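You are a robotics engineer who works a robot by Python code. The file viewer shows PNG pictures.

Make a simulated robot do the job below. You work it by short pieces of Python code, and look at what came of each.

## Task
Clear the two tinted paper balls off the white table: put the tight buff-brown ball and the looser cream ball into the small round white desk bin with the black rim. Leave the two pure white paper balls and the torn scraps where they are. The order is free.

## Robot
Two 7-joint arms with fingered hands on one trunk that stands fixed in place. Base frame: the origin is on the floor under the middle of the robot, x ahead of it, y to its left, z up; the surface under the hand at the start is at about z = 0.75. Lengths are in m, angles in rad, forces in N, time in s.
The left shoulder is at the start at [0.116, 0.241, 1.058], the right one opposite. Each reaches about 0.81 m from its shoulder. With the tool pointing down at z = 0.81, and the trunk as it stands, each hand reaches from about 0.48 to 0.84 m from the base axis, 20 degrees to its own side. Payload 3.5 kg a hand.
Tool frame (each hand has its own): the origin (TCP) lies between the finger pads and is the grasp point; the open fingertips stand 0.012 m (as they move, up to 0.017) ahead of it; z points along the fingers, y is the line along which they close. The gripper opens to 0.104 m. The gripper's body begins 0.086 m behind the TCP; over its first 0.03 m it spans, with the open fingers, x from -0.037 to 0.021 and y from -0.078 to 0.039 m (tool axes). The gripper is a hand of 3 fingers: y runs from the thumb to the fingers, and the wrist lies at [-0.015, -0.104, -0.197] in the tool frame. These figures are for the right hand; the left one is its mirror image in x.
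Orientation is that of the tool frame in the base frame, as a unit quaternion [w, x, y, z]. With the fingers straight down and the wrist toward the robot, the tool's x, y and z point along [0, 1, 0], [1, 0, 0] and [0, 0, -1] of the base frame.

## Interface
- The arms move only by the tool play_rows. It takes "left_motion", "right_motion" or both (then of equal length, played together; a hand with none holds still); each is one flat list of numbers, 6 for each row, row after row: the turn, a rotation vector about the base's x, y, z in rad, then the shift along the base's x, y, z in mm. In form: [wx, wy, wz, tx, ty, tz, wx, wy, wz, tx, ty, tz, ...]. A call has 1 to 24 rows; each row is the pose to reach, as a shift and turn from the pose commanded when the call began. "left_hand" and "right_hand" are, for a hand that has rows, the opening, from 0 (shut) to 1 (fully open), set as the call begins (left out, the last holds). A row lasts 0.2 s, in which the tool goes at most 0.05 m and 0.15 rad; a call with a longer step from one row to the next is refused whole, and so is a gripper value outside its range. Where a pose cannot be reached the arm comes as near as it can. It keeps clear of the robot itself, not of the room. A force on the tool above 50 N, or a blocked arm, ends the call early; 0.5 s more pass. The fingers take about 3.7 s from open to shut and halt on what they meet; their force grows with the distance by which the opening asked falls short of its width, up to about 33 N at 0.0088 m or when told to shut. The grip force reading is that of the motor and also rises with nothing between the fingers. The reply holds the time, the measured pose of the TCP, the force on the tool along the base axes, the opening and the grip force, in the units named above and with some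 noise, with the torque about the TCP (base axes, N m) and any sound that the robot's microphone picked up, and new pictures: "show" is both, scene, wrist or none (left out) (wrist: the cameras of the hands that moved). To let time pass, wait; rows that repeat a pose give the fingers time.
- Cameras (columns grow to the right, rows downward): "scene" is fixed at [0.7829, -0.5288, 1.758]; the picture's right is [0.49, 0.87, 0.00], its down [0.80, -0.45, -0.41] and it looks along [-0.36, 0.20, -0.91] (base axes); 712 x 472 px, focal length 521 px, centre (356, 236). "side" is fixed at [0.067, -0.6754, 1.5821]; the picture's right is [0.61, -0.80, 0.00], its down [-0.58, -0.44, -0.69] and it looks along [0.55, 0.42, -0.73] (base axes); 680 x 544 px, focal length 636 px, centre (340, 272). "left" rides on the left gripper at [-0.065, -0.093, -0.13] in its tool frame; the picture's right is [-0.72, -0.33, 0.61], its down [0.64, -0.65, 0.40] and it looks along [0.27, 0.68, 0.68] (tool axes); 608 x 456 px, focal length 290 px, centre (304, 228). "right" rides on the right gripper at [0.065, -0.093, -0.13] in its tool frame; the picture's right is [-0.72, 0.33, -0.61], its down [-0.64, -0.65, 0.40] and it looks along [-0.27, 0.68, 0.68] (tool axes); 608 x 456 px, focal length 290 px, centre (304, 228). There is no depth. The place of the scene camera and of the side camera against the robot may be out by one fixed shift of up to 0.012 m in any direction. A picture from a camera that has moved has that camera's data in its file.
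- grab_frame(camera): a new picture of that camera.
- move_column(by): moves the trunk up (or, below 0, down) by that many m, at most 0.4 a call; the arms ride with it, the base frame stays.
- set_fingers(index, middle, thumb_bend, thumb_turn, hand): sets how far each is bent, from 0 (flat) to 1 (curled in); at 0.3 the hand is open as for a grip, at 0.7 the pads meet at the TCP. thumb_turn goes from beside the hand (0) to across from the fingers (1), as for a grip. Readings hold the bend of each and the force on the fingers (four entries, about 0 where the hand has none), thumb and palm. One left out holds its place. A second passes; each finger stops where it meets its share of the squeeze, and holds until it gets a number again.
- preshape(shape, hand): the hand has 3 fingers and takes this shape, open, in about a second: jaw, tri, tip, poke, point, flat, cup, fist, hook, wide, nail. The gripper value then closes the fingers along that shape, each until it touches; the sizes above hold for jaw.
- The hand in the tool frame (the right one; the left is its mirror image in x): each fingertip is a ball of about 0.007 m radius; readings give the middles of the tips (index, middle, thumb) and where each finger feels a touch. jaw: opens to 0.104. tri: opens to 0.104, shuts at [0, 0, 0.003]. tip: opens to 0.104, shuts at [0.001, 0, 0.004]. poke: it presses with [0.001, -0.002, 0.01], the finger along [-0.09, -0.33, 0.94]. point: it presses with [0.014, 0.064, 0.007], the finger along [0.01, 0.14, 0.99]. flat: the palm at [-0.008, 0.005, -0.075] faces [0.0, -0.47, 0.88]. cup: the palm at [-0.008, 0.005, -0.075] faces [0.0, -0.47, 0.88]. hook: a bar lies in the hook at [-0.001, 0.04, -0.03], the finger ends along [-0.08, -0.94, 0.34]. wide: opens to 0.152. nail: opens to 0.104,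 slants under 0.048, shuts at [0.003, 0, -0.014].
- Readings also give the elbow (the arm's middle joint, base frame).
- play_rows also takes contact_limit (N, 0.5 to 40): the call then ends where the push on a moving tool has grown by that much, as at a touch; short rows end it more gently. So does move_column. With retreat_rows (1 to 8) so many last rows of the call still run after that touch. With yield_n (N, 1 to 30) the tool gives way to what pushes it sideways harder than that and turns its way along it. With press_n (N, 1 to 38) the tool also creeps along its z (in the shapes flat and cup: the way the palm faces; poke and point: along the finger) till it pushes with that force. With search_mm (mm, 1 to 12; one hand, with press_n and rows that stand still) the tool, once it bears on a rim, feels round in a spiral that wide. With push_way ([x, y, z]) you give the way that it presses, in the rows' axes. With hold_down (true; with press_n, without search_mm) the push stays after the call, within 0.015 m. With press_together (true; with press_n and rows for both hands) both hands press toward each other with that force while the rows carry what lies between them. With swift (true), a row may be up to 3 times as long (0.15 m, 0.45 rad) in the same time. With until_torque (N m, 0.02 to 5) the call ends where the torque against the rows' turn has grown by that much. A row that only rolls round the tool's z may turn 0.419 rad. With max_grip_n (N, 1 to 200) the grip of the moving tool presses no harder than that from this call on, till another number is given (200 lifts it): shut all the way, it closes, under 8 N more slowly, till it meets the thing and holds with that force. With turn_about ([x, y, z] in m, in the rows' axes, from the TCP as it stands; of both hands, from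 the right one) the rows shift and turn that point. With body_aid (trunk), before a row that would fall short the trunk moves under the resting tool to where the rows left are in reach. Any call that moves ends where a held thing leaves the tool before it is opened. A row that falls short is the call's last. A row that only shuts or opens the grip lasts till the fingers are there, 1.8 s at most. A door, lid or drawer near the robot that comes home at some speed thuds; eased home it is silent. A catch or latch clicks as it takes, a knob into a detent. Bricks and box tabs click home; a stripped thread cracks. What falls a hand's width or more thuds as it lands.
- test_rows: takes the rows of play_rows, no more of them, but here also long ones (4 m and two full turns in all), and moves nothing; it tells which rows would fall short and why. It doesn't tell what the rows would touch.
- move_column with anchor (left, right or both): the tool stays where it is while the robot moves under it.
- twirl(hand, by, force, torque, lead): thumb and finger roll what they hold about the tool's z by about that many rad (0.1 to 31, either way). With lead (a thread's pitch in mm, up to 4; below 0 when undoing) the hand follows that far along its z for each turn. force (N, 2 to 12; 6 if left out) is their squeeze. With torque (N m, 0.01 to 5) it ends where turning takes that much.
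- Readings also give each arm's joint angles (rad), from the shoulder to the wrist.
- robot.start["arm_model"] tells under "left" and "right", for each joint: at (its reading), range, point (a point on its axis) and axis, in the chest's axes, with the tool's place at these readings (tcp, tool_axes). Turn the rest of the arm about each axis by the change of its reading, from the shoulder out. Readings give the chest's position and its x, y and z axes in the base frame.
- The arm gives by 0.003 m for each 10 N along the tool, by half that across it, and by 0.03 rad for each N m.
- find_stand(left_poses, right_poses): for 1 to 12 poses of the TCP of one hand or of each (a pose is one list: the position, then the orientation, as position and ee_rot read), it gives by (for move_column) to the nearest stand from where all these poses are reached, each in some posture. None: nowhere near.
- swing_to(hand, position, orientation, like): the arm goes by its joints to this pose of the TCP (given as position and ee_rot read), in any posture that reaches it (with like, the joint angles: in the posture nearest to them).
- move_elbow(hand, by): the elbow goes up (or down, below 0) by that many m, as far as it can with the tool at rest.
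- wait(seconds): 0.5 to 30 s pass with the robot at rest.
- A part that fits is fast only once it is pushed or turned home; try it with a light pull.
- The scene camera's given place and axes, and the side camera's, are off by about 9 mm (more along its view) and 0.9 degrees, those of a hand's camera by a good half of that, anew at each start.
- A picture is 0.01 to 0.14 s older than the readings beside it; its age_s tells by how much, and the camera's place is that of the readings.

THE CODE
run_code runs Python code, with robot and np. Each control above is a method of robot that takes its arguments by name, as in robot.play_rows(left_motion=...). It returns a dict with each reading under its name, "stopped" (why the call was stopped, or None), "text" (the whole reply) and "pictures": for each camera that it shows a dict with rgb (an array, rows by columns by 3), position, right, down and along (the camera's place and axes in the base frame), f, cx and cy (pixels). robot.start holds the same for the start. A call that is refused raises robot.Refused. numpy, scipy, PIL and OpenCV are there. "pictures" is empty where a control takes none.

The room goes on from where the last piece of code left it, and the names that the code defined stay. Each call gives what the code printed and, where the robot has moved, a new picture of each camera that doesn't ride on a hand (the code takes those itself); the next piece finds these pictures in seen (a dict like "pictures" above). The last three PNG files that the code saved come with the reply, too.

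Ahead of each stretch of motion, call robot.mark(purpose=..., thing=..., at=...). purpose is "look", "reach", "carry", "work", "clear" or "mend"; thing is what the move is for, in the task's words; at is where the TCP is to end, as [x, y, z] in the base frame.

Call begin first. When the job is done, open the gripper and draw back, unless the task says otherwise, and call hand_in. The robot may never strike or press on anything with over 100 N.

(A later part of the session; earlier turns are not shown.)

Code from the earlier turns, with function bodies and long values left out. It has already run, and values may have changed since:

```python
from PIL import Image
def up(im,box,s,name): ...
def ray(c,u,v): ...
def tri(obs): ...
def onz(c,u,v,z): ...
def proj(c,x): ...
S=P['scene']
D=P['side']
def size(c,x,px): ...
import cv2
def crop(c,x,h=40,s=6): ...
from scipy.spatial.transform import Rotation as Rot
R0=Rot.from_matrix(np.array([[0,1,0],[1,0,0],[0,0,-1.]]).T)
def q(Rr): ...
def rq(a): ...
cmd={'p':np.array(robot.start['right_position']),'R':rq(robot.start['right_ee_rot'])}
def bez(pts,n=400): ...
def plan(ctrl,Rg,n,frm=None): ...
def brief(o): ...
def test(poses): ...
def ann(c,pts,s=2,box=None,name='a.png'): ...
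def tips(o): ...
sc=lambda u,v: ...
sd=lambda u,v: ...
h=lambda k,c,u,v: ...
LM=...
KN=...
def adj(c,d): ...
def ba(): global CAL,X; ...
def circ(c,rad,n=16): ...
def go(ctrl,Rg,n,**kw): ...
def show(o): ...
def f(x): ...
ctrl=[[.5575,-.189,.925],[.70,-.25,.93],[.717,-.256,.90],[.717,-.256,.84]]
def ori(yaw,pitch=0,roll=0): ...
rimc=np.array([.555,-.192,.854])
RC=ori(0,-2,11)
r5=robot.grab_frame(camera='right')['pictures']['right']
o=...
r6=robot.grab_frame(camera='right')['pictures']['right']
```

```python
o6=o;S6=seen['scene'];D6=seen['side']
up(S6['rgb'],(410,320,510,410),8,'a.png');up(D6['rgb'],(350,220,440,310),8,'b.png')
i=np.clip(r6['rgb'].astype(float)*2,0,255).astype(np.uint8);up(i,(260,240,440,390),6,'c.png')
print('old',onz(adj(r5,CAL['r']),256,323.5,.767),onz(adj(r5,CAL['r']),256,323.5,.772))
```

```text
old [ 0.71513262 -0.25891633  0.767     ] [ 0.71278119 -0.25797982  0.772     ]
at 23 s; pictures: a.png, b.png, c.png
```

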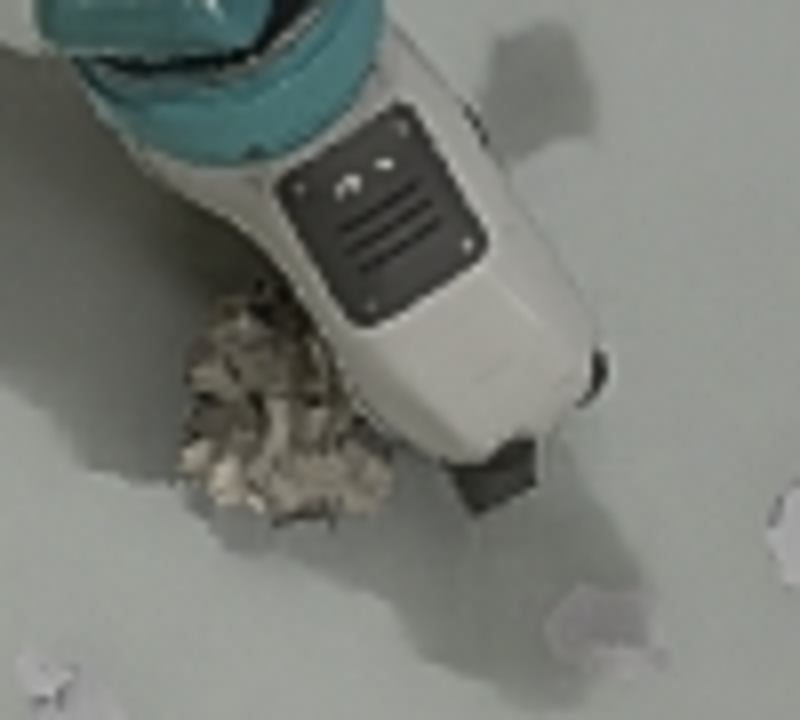

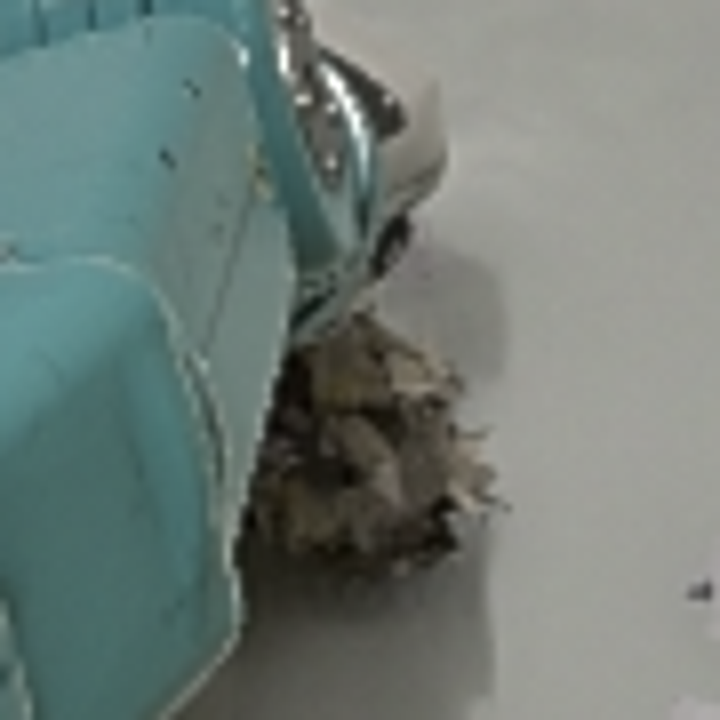

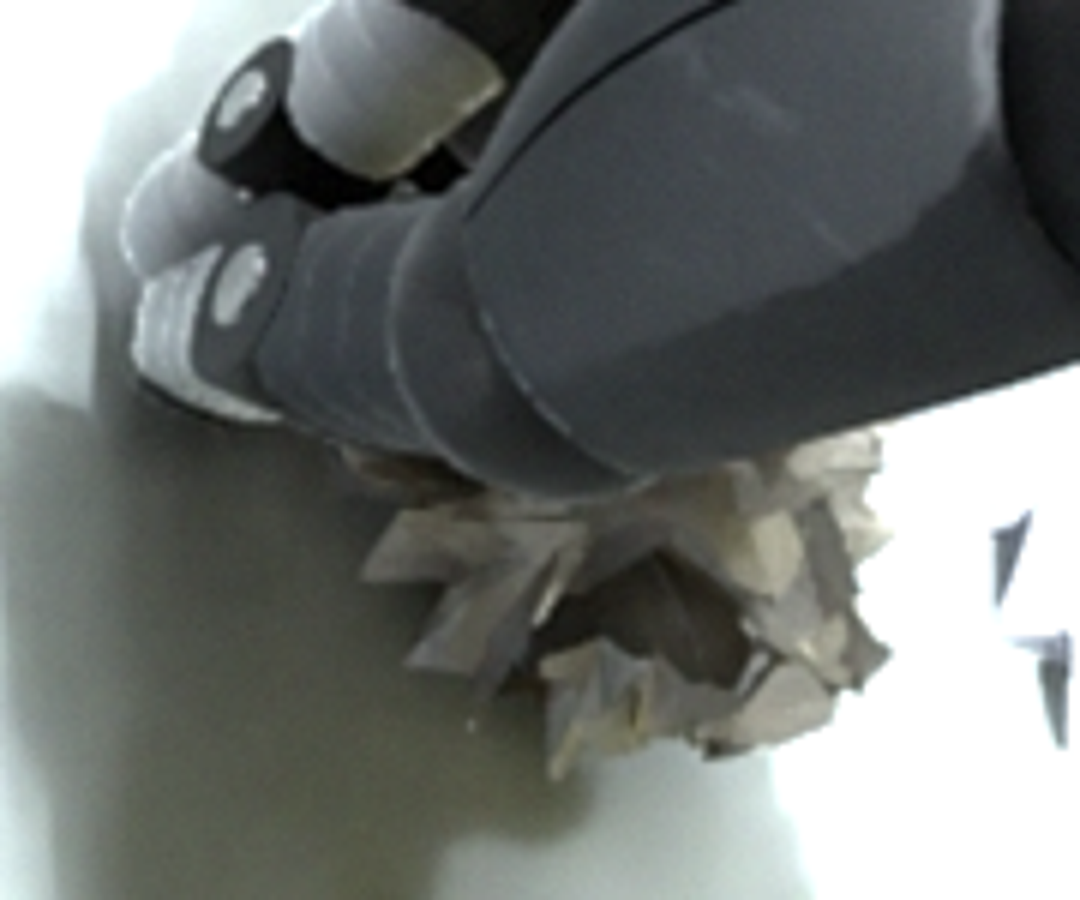

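```python
LM['cream'].append(h('r',r5,512,648))
LM['s3']+= [h('r',r5,460,447),h('r',r6,520,349)]
LM['s2']+= [h('r',r5,768,829),h('r',r6,920,813)]
LM['s4']+= [h('r',r5,891,816)]
LM['s5']+= [h('r',r5,937,825)]
LM['c2']=[('S',S,410+292/8,320+408/8),('D',D,350+365/8,220+445/8),h('r',r6,728,645)]
KN+=[(tips(o6)[0]*0+np.array([0.7155,-0.2559,0.8401])+rq([-0.059,0.703,0.705,0.08]).apply([0.0059,0.0516,0.0041]),h('r',r5,631,443)),
     (np.array([0.7155,-0.2559,0.8401])+rq([-0.059,0.703,0.705,0.08]).apply([-0.0115,0.0509,0.0039]),h('r',r5,666,474))]
ba()
c2=X['c2']
for a in [(0,0,0),(0,-2,0),(0,-2,5),(-10,-2,5),(10,-2,0),(0,-2,11)]:
    Rg=ori(*a)
    print(a,test([([.716,-.256,.80],RC),([.716,-.27,.825],Rg),([c2[0],c2[1],.825],Rg)]+[([c2[0],c2[1],z],Rg) for z in (.80,.78,.77,.765,.76,.75)])[:150].split('\n')[0])
```

```text
cost 15.90163245107272
S [ 0.0003  0.0008  0.009   0.0007 -0.0012 -0.0127]
D [-0.0024  0.0029  0.0101 -0.0052 -0.0009  0.0036]
l [ 0.0012 -0.0002  0.0016 -0.0012  0.0016  0.0003]
r [-0.0022  0.0031  0.0012  0.0009  0.0044  0.0016]
buff [ 0.5857 -0.6469  0.7654]
cream [ 0.7152 -0.258   0.7666]
rim [ 0.5543 -0.1908  0.8503]
s1 [ 0.7362 -0.5338  0.7508]
s2 [ 0.7118 -0.3951  0.7498]
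s3 [ 0.7951 -0.1954  0.7491]
s4 [ 0.7466 -0.4642  0.7517]
s5 [ 0.7558 -0.496   0.7504]
s6 [ 1.0722 -0.5946  0.7469]
tray [ 0.6223 -0.7052  0.7492]
c2 [ 0.7135 -0.2979  0.7703]
(0, 0, 0) every row is in reach
(0, -2, 0) every row is in reach
(0, -2, 5) every row is in reach
(-10, -2, 5) every row is in reach
(10, -2, 0) every row is in reach
(0, -2, 11) every row is in reach
at 23 s; pictures: scene, side
```

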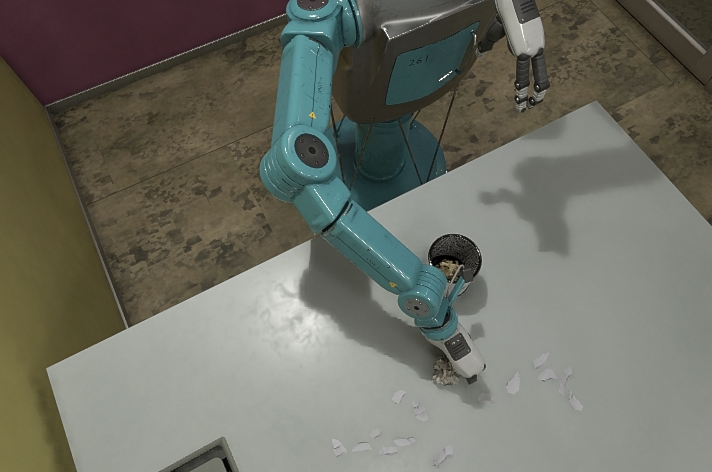

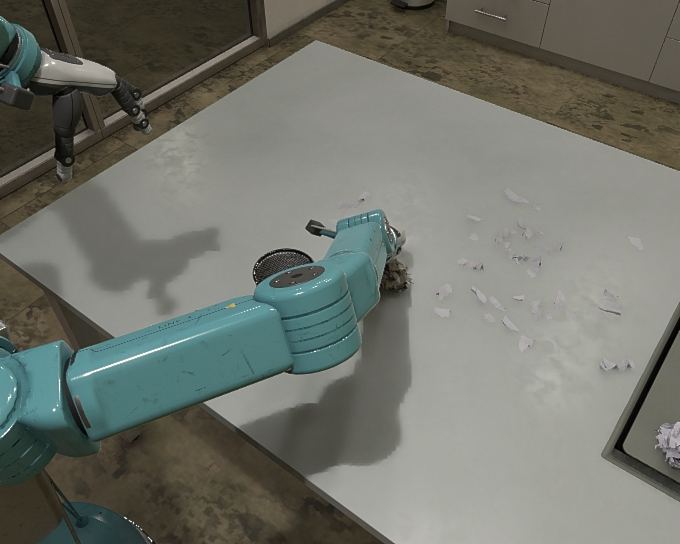

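```python
robot.mark(purpose='mend',thing='looser cream paper ball',at=[.714,-.297,.768])
o=go([[.716,-.252,.83],[.714,-.275,.835],[.714,-.297,.822]],ori(0,0,0),12,right_hand=0.83)
r7=robot.grab_frame(camera='right')['pictures']['right'];o7=o
ann(adj(r7,CAL['r']),[X['c2']]+tips(o),5,(170,190,400,410))
```

```text
stopped None
t: 25.5
right_position: [0.7143, -0.2977, 0.8221]
right_ee_rot: [-0.001, 0.707, 0.707, 0.001]
right_contact_force: [0.4, 0.7, 0.0]
right_torque: [-0.03, -0.01, 0.01]
right_width: 0.087
right_gripper_force: 0.1
right_shape: jaw
right_bend: [0.37, 0.37, 0.36, 0.98]
right_finger forces: [0.0, 0.1, 0.0, 0.0, 0.0, 0.0]
right_fingertips: [[0.0054, 0.0497, 0.0044], [-0.0104, 0.0501, 0.0043], [0.0002, -0.0508, 0.0035]]
right_joint angles: [-0.995, 2.494, 0.873, 1.272, 1.517, -0.634, 0.757]
right_elbow: [0.3608, -0.4062, 1.114]
right joints allow a turn about the tool's z of: [0.524, -0.698]
at 26 s; pictures: scene, side, a.png
```

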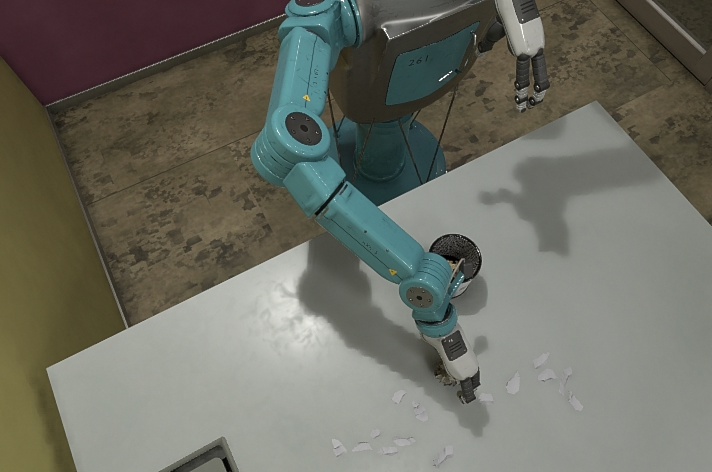

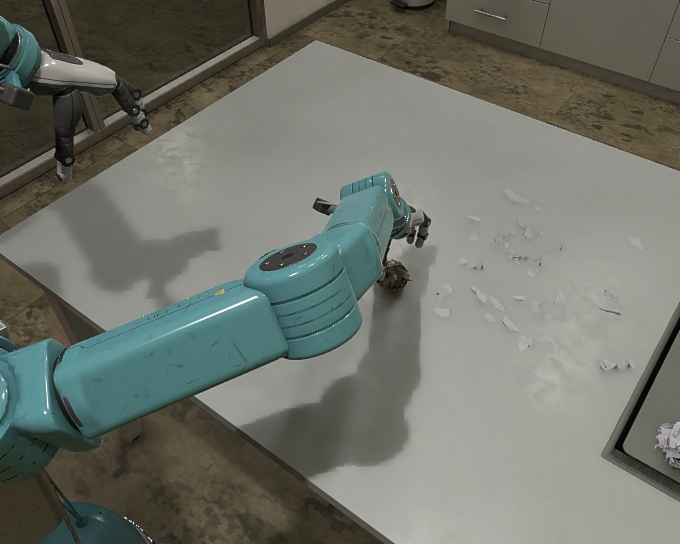

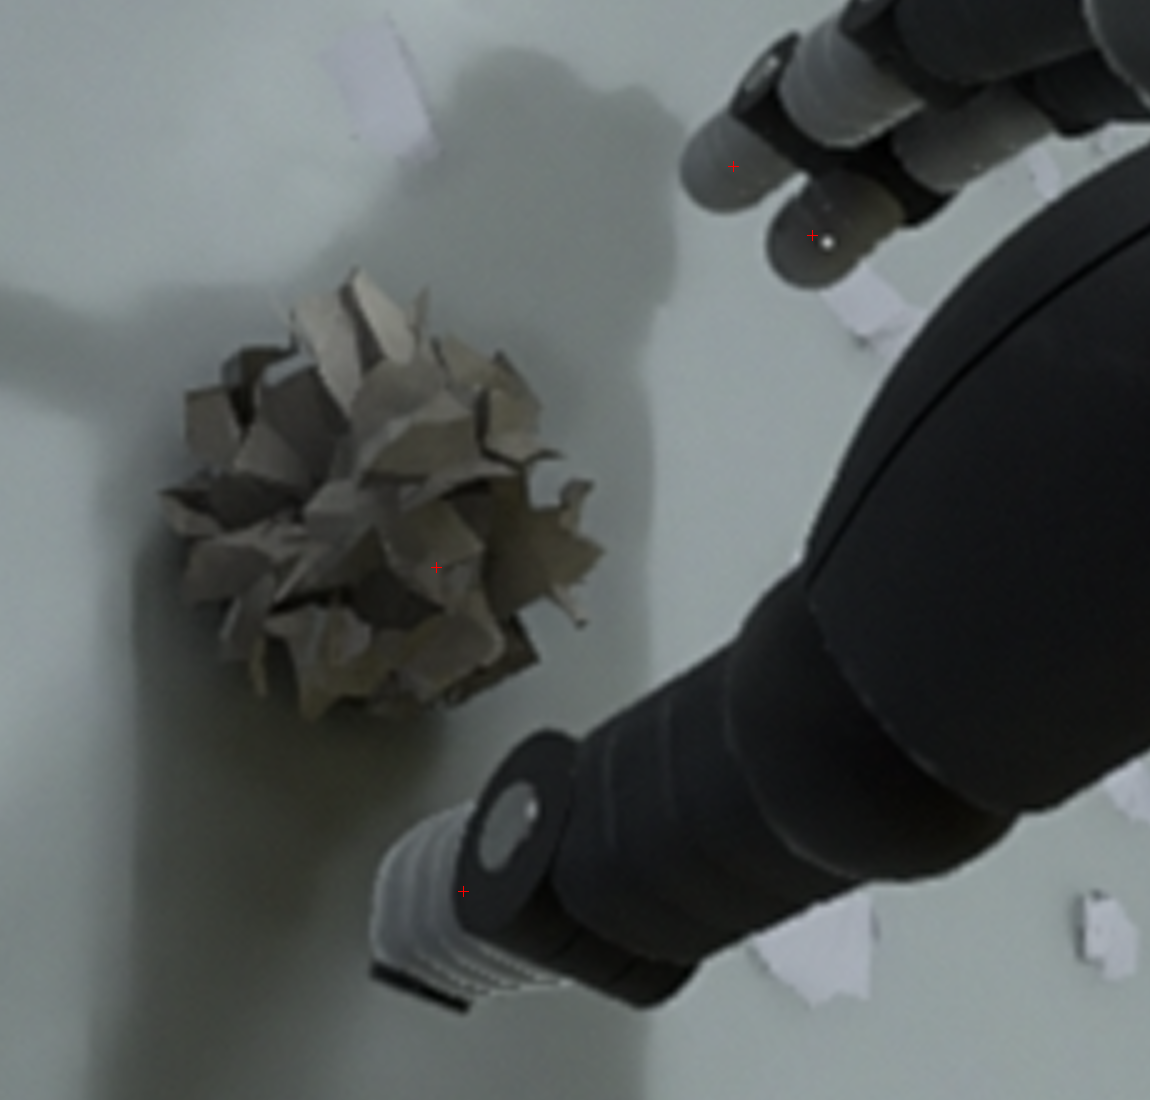

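```python
poly=np.array([(360,270),(425,300),(500,352),(540,400),(560,455),(592,485),(603,550),(583,625),(537,660),(450,705),(312,722),(260,697),(222,655),(185,598),(163,492),(187,393),(228,355),(292,310)],np.float32)
M=cv2.moments(poly);cu,cv=170+M['m10']/M['m00']/5,190+M['m01']/M['m00']/5;print(cu,cv)
for z in (.763,.767,.771,.775): print(onz(adj(r7,CAL['r']),cu,cv,z).round(4),onz(r7,cu,cv,z).round(4))
pts=[onz(adj(r7,CAL['r']),cu,cv,z) for z in (.76,.77,.78)]
def br(c,k): return dict(c,rgb=np.clip(c['rgb'].astype(float)*k,0,255).astype(np.uint8))
ann(br(adj(seen['side'],CAL['D']),1.5),pts,10,(360,245,430,315),'a.png');ann(br(adj(seen['scene'],CAL['S']),1.5),pts,10,(415,335,485,405),'b.png')
r8=robot.grab_frame(camera='right')['pictures']['right']
ann(adj(r8,CAL['r']),pts[:1]+tips(o),5,(170,190,400,410),'c.png')
```

```text
245.24195125712865 291.9661970909439
[ 0.7189 -0.2884  0.763 ] [ 0.7218 -0.288   0.763 ]
[ 0.7168 -0.2872  0.767 ] [ 0.7197 -0.2868  0.767 ]
[ 0.7146 -0.286   0.771 ] [ 0.7175 -0.2856  0.771 ]
[ 0.7125 -0.2848  0.775 ] [ 0.7154 -0.2845  0.775 ]
at 26 s; pictures: a.png, b.png, c.png
```

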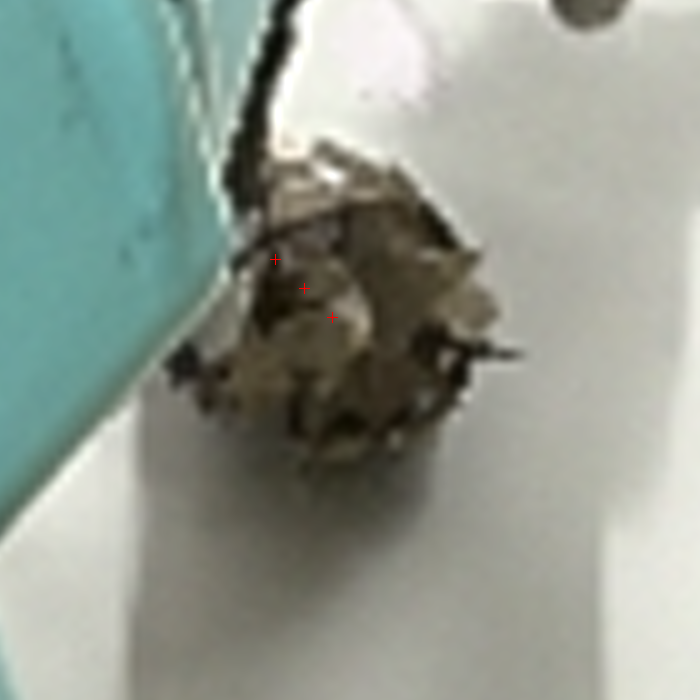

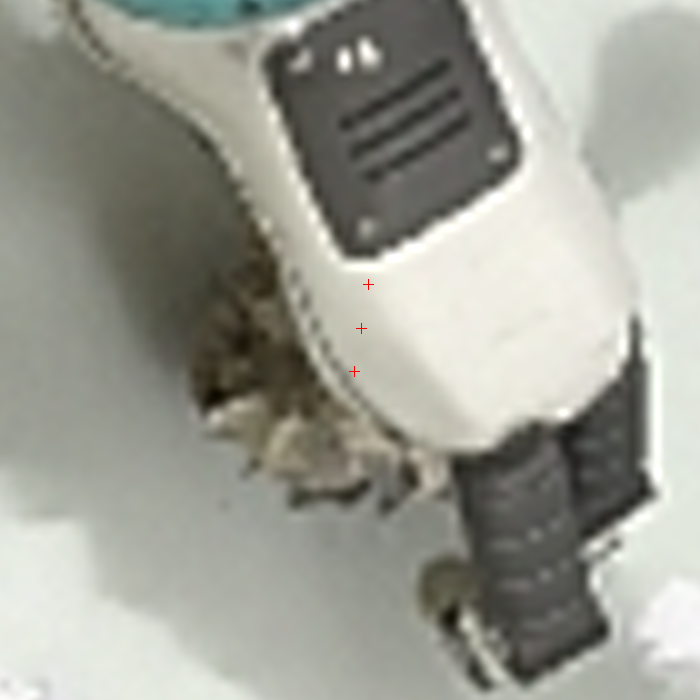

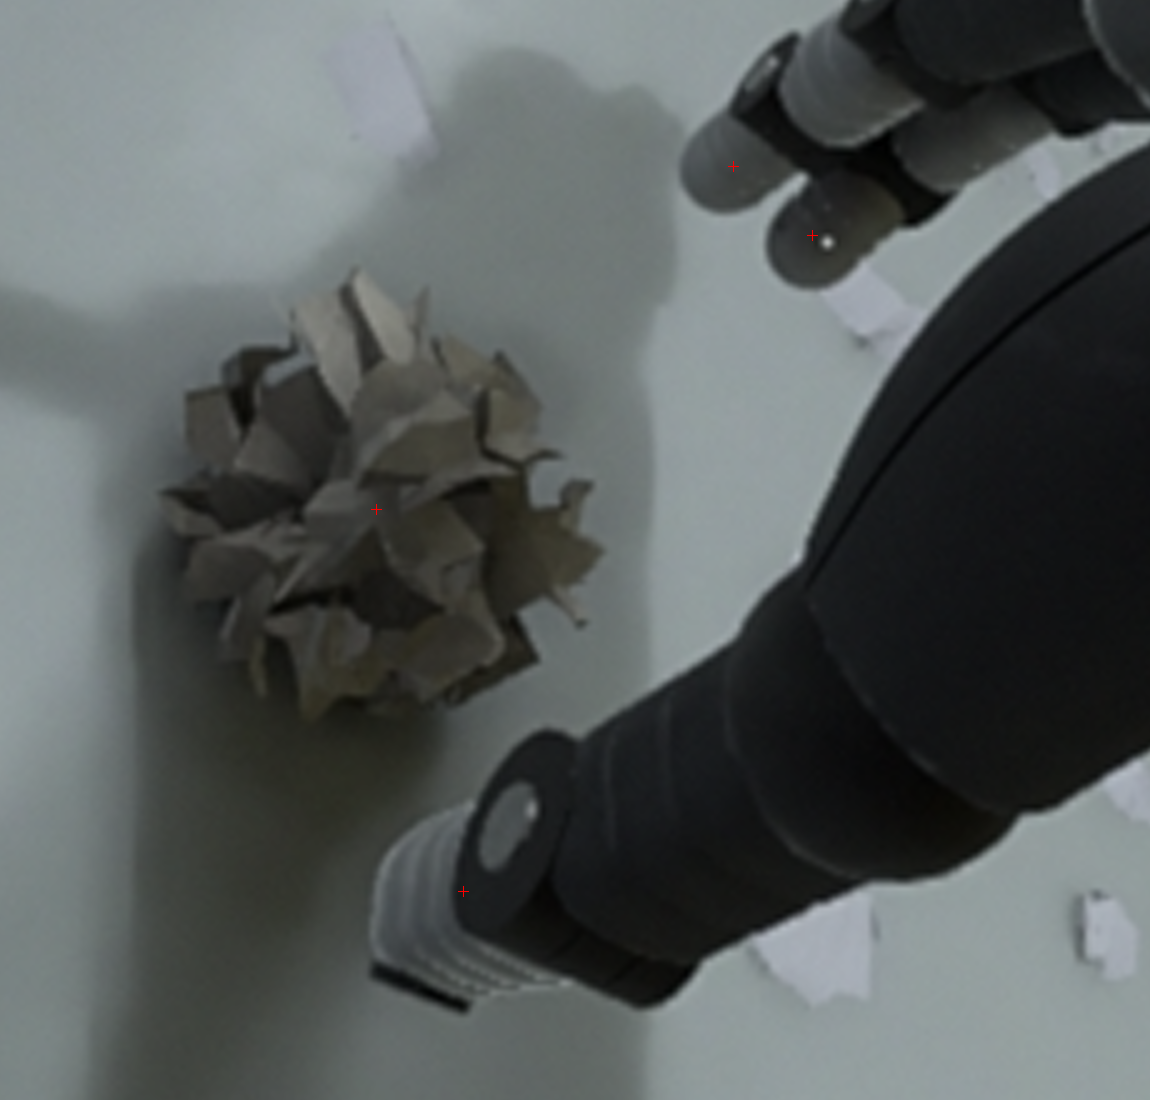

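```python
robot.mark(purpose='mend',thing='looser cream paper ball',at=[.717,-.288,.767])
o=go([[.717,-.288,.81],[.717,-.288,.767]],ori(0),5)
r9=robot.grab_frame(camera='right')['pictures']['right'];o9=o
p=np.array(o['right_position'])
ann(br(adj(r9,CAL['r']),1.4),[[p[0],p[1],z] for z in (.762,.767,.772)]+tips(o),5,(200,190,430,410))
```

```text
stopped None
t: 26.9
right_position: [0.7175, -0.2891, 0.767]
right_ee_rot: [0.0, 0.707, 0.707, 0.0]
right_contact_force: [-0.3, 0.5, -0.2]
right_torque: [0.02, 0.0, 0.01]
right_width: 0.087
right_gripper_force: 0.0
right_shape: jaw
right_bend: [0.37, 0.37, 0.36, 0.98]
right_finger forces: [0.0, 0.1, 0.1, 0.0, 0.0, 0.0]
right_fingertips: [[0.0054, 0.0497, 0.0044], [-0.0104, 0.0501, 0.0043], [0.0002, -0.0508, 0.0035]]
right_joint angles: [-1.11, 2.553, 0.845, 1.204, 1.449, -0.538, 0.84]
right_elbow: [0.3763, -0.3886, 1.091]
right joints allow a turn about the tool's z of: [0.175, -0.175]
at 27 s; pictures: scene, side, a.png
```

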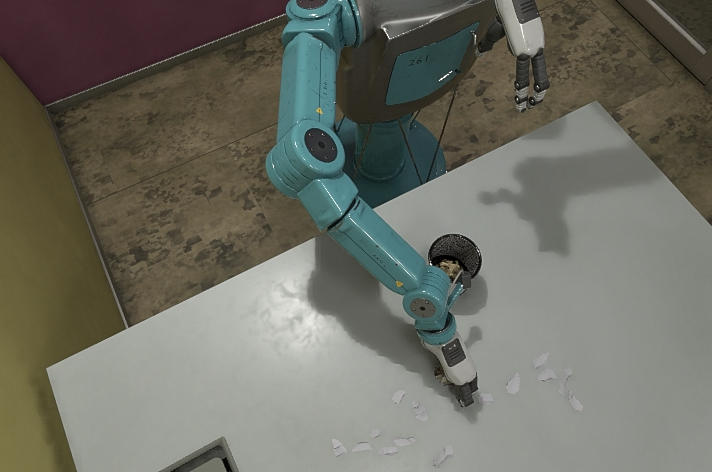

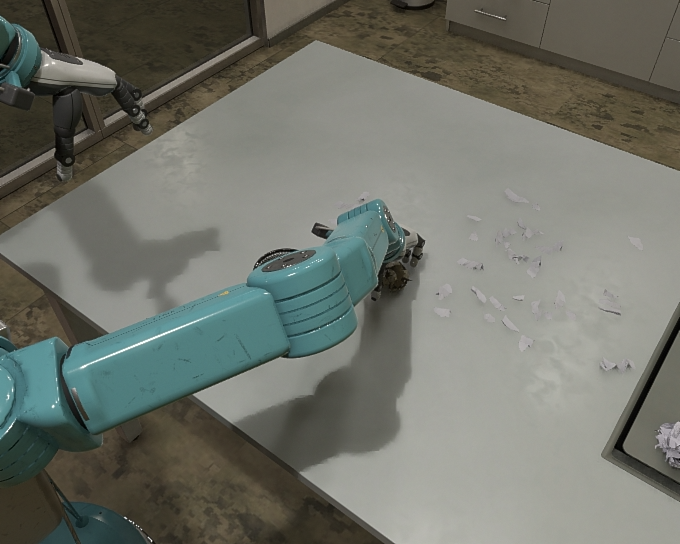

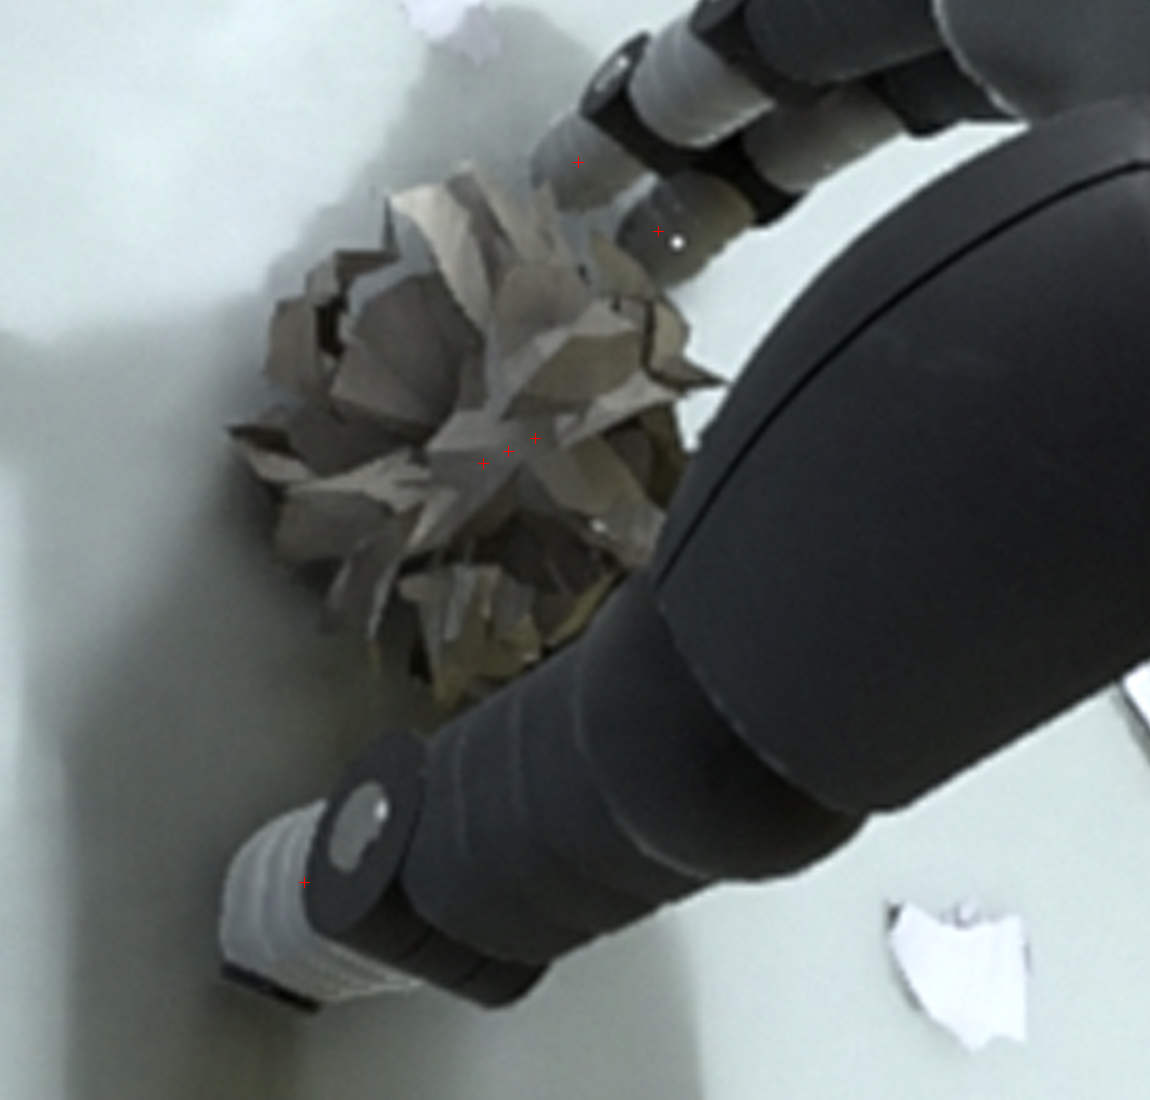

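```python
o=robot.play_rows(right_motion=[0.]*6,right_hand=0.22,max_grip_n=4); show(o)
r10=robot.grab_frame(camera='right')['pictures']['right']
ann(br(adj(r10,CAL['r']),1.4),[o['right_position']]+tips(o),5,(200,190,430,410))
```

```text
stopped None
t: 29.1
right_position: [0.7175, -0.289, 0.7673]
right_ee_rot: [-0.001, 0.707, 0.707, 0.001]
right_contact_force: [0.0, -0.2, -0.2]
right_mean force: [0.03, -0.03, 0.2]
right_torque: [0.0, 0.01, 0.03]
right_width: 0.0211
right_gripper_force: 0.1
right_shape: jaw
right_bend: [0.64, 0.63, 0.61, 1.0]
right_finger forces: [0.0, 0.0, 0.0, 0.1, 0.0, 0.1]
right_fingertips: [[0.0055, 0.0163, 0.0041], [-0.0102, 0.0171, 0.0038], [-0.0003, -0.0168, 0.0022]]
right_joint angles: [-1.11, 2.553, 0.845, 1.206, 1.449, -0.538, 0.84]
right_elbow: [0.3763, -0.3886, 1.091]
right joints allow a turn about the tool's z of: [0.175, -0.175]
at 29 s; pictures: scene, side, a.png
```

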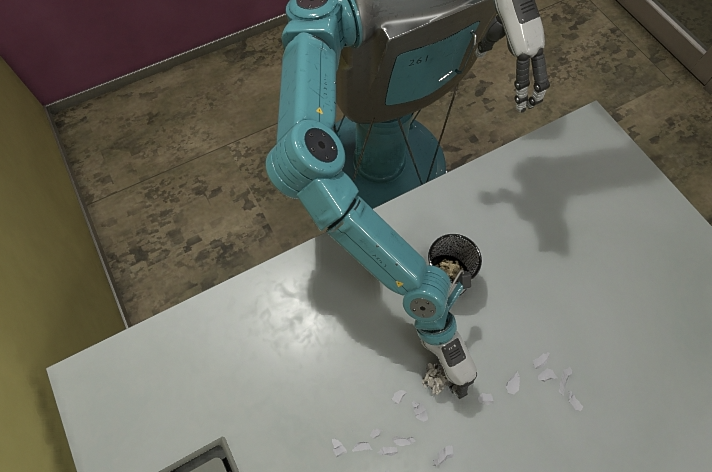

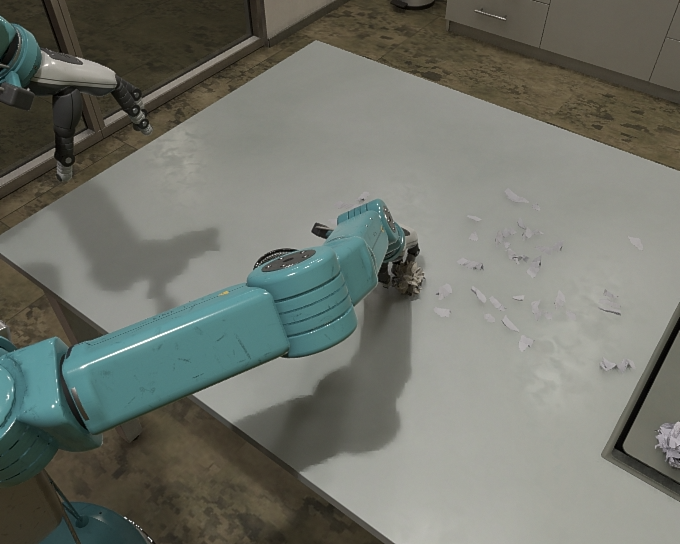

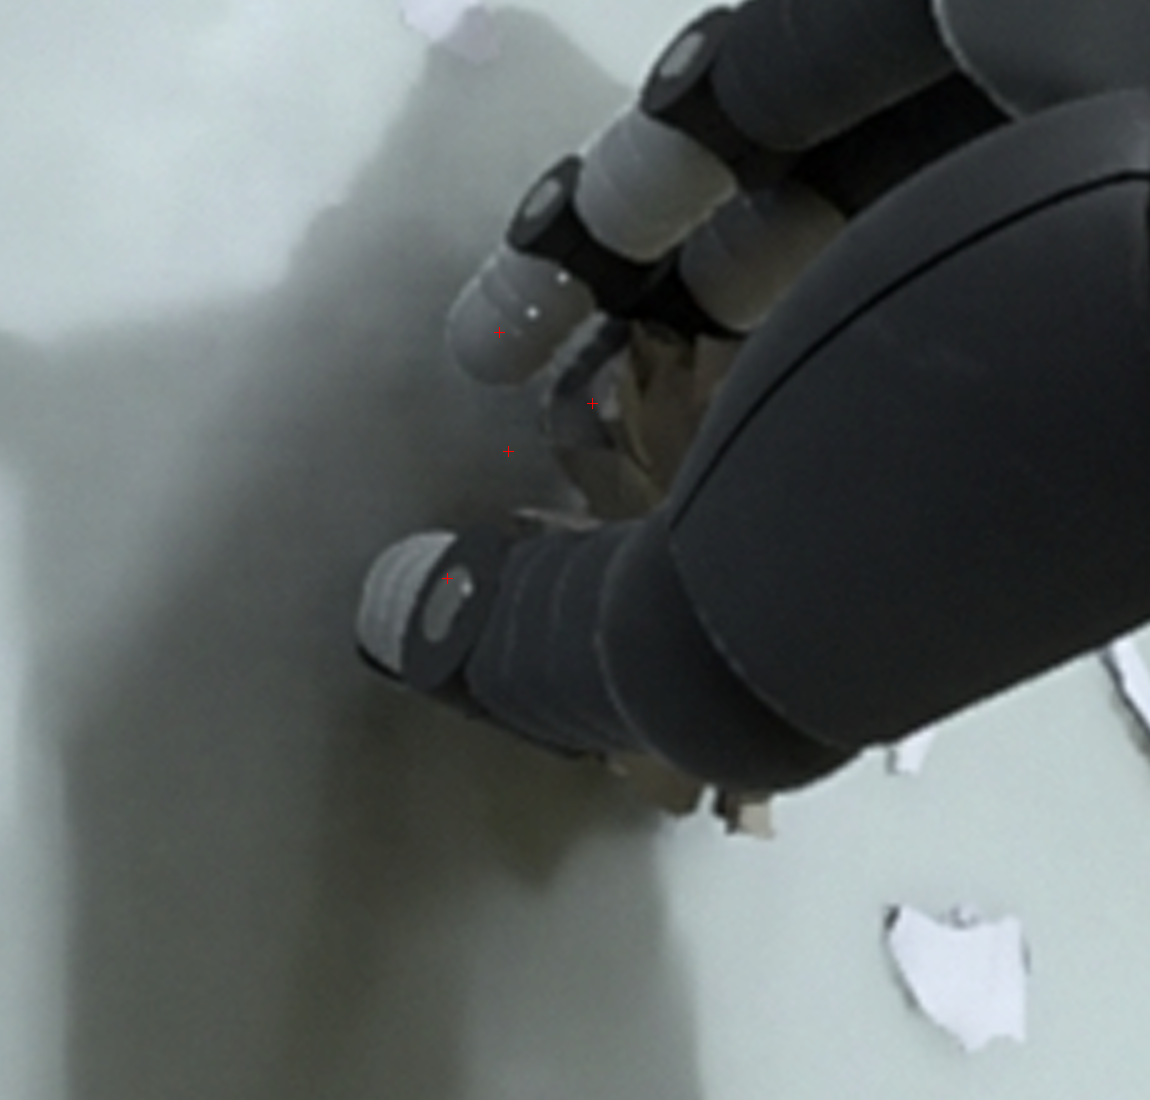

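```python
o10=o;S10=seen['scene'];D10=seen['side']
ann(br(adj(D10,CAL['D']),1.5),tips(o),10,(365,225,465,325),'a.png');ann(br(adj(S10,CAL['S']),1.5),tips(o),10,(390,325,500,425),'b.png')
a=cv2.resize(br(r7,1.6)['rgb'][230:350,185:305],None,fx=6,fy=6,interpolation=cv2.INTER_CUBIC)
b=cv2.resize(br(r9,1.6)['rgb'][215:335,240:360],None,fx=6,fy=6,interpolation=cv2.INTER_CUBIC)
Image.fromarray(np.hstack([a,b])).save('c.png')
A=adj(r7,CAL['r']);B=adj(r9,CAL['r'])
for n,(p7,p9) in {'top':((358,270),(468,163)),'left':((163,492),(226,431)),'right':((560,455),(724,381)),'bot':((312,720),(440,708)),'bl':((260,695),(378,685)),'ul':((187,393),(273,305)),'l2':((185,598),(270,560)),'mid':((332,478),(462,408)),'tl':((292,310),(390,198)),'scrap':((425,165),(485,62)),'scrap2':((815,1005),(972,1048)),'scrap3':((868,1000),(1024,1040))}.items():
    x,e=tri([(A,170+p7[0]/5,190+p7[1]/5),(B,200+p9[0]/5,190+p9[1]/5)]);print(n,x.round(4),(x-o9['right_position']).round(4),e[0])
```

```text
top [ 0.7406 -0.2649  0.7749] [0.0231 0.0242 0.0079] 0.0004
left [ 0.712  -0.2654  0.7421] [-0.0055  0.0237 -0.0249] 0.0003
right [ 0.7287 -0.3002  0.7878] [ 0.0112 -0.0111  0.0208] 0.0002
bot [ 0.689  -0.295   0.7637] [-0.0285 -0.0059 -0.0033] 0.0004
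bl [ 0.688  -0.2878  0.7622] [-0.0295  0.0013 -0.0048] 0.0008
ul [ 0.7163 -0.2572  0.7621] [-0.0012  0.0319 -0.0049] 0.0003
l2 [ 0.6975 -0.2749  0.7511] [-0.02    0.0142 -0.0159] 0.0005
mid [ 0.7117 -0.2774  0.7757] [-0.0058  0.0117  0.0087] 0.0004
tl [ 0.7315 -0.2605  0.771 ] [0.014  0.0286 0.004 ] 0.0003
scrap [ 0.7869 -0.2691  0.7471] [ 0.0694  0.02   -0.0199] 0.0
scrap2 [ 0.7023 -0.3982  0.7498] [-0.0152 -0.1091 -0.0172] 0.0001
scrap3 [ 0.7083 -0.4091  0.7495] [-0.0092 -0.12   -0.0175] 0.0001
at 29 s; pictures: a.png, b.png, c.png
```

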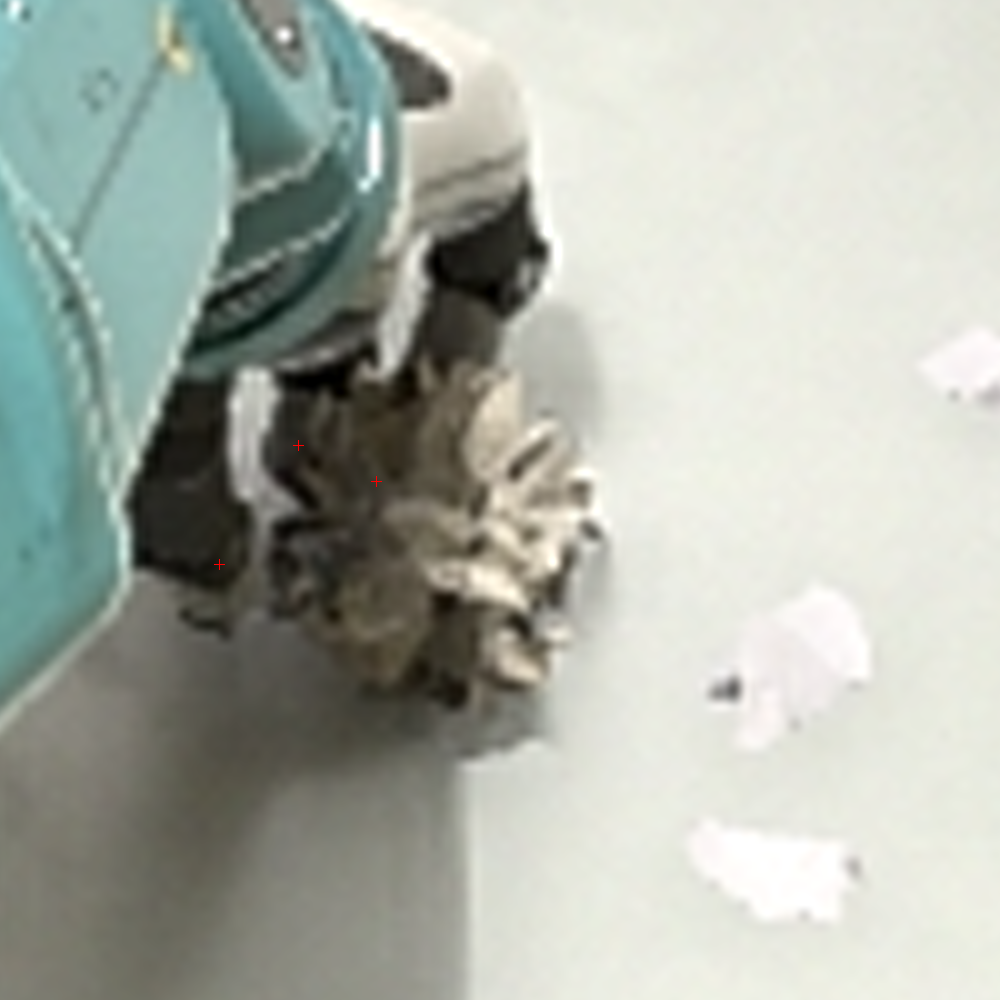

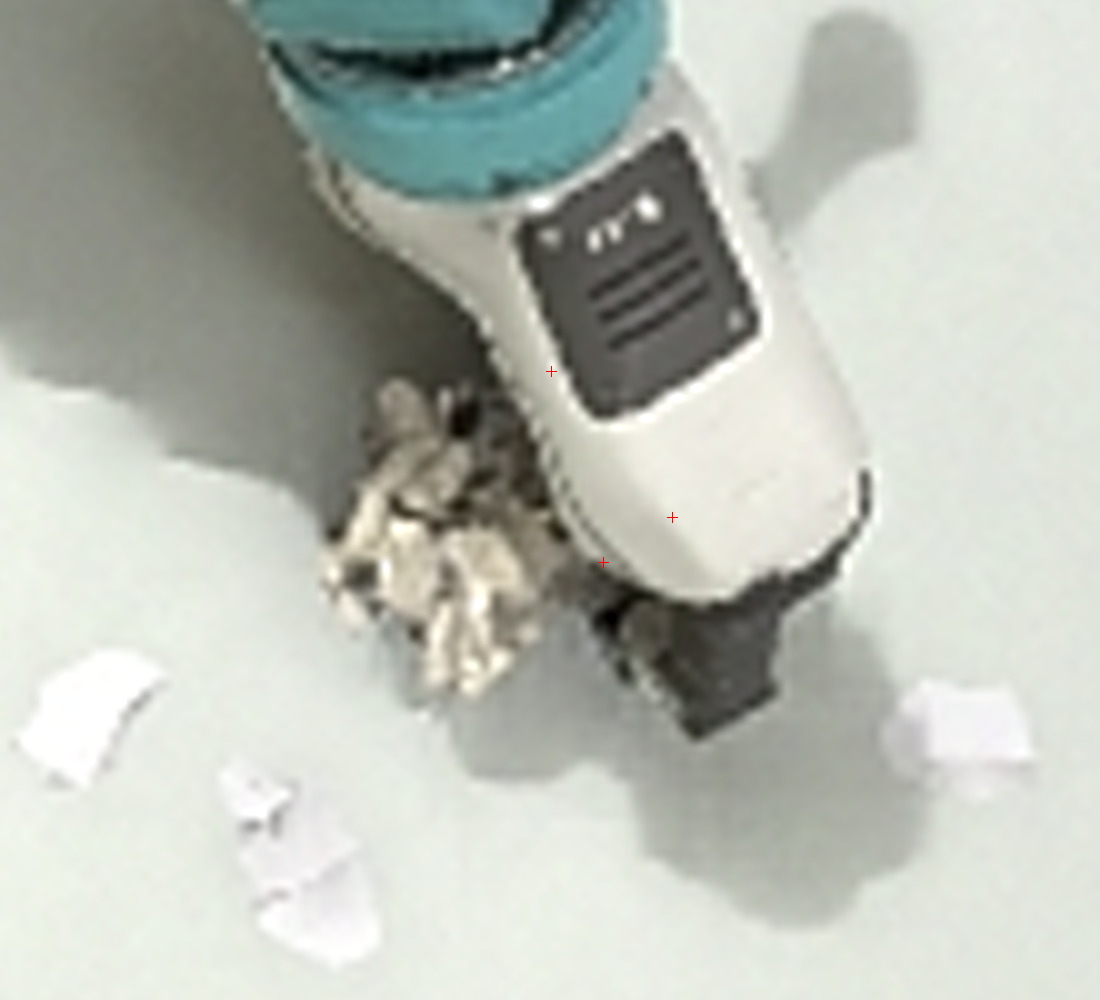

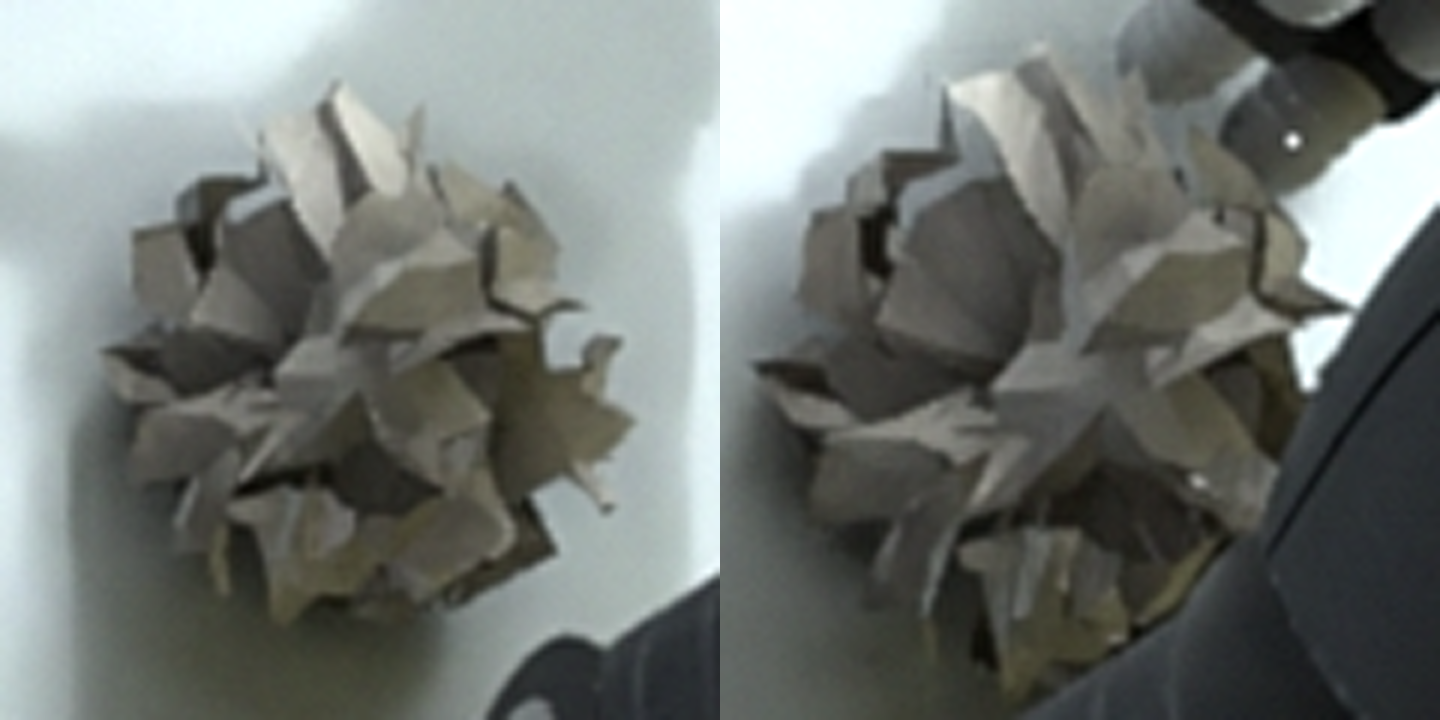

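```python
robot.mark(purpose='mend',thing='looser cream paper ball',at=[.717,-.288,.772])
o=go([[.717,-.288,.772]],ori(0),10,right_hand=0.85)
o11=o
r11=robot.grab_frame(camera='right')['pictures']['right'];S11=robot.grab_frame(camera='scene')['pictures']['scene'];D11=robot.grab_frame(camera='side')['pictures']['side']
ann(br(adj(D11,CAL['D']),1.5),tips(o),8,(355,225,465,335),'a.png');ann(br(adj(S11,CAL['S']),1.5),tips(o),8,(390,325,500,425),'b.png')
ann(br(adj(r11,CAL['r']),1.4),[o['right_position']]+tips(o),5,(200,190,430,410),'c.png')
```

```text
stopped None
t: 32.2
right_position: [0.7163, -0.2881, 0.7712]
right_ee_rot: [-0.001, 0.707, 0.707, 0.001]
right_contact_force: [0.6, 0.1, 0.5]
right_torque: [-0.01, 0.02, -0.04]
right_width: 0.0907
right_gripper_force: 0.0
right_shape: jaw
right_bend: [0.36, 0.36, 0.34, 0.98]
right_finger forces: [0.0, 0.0, 0.0, 0.0, 0.0, 0.1]
right_fingertips: [[0.0059, 0.0509, 0.0043], [-0.011, 0.0511, 0.0038], [0.0005, -0.053, 0.0033]]
right_joint angles: [-1.098, 2.55, 0.843, 1.218, 1.445, -0.543, 0.848]
right_elbow: [0.3742, -0.3914, 1.0912]
right joints allow a turn about the tool's z of: [0.175, -0.175]
at 32 s; pictures: scene, side, a.png, b.png, c.png
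```

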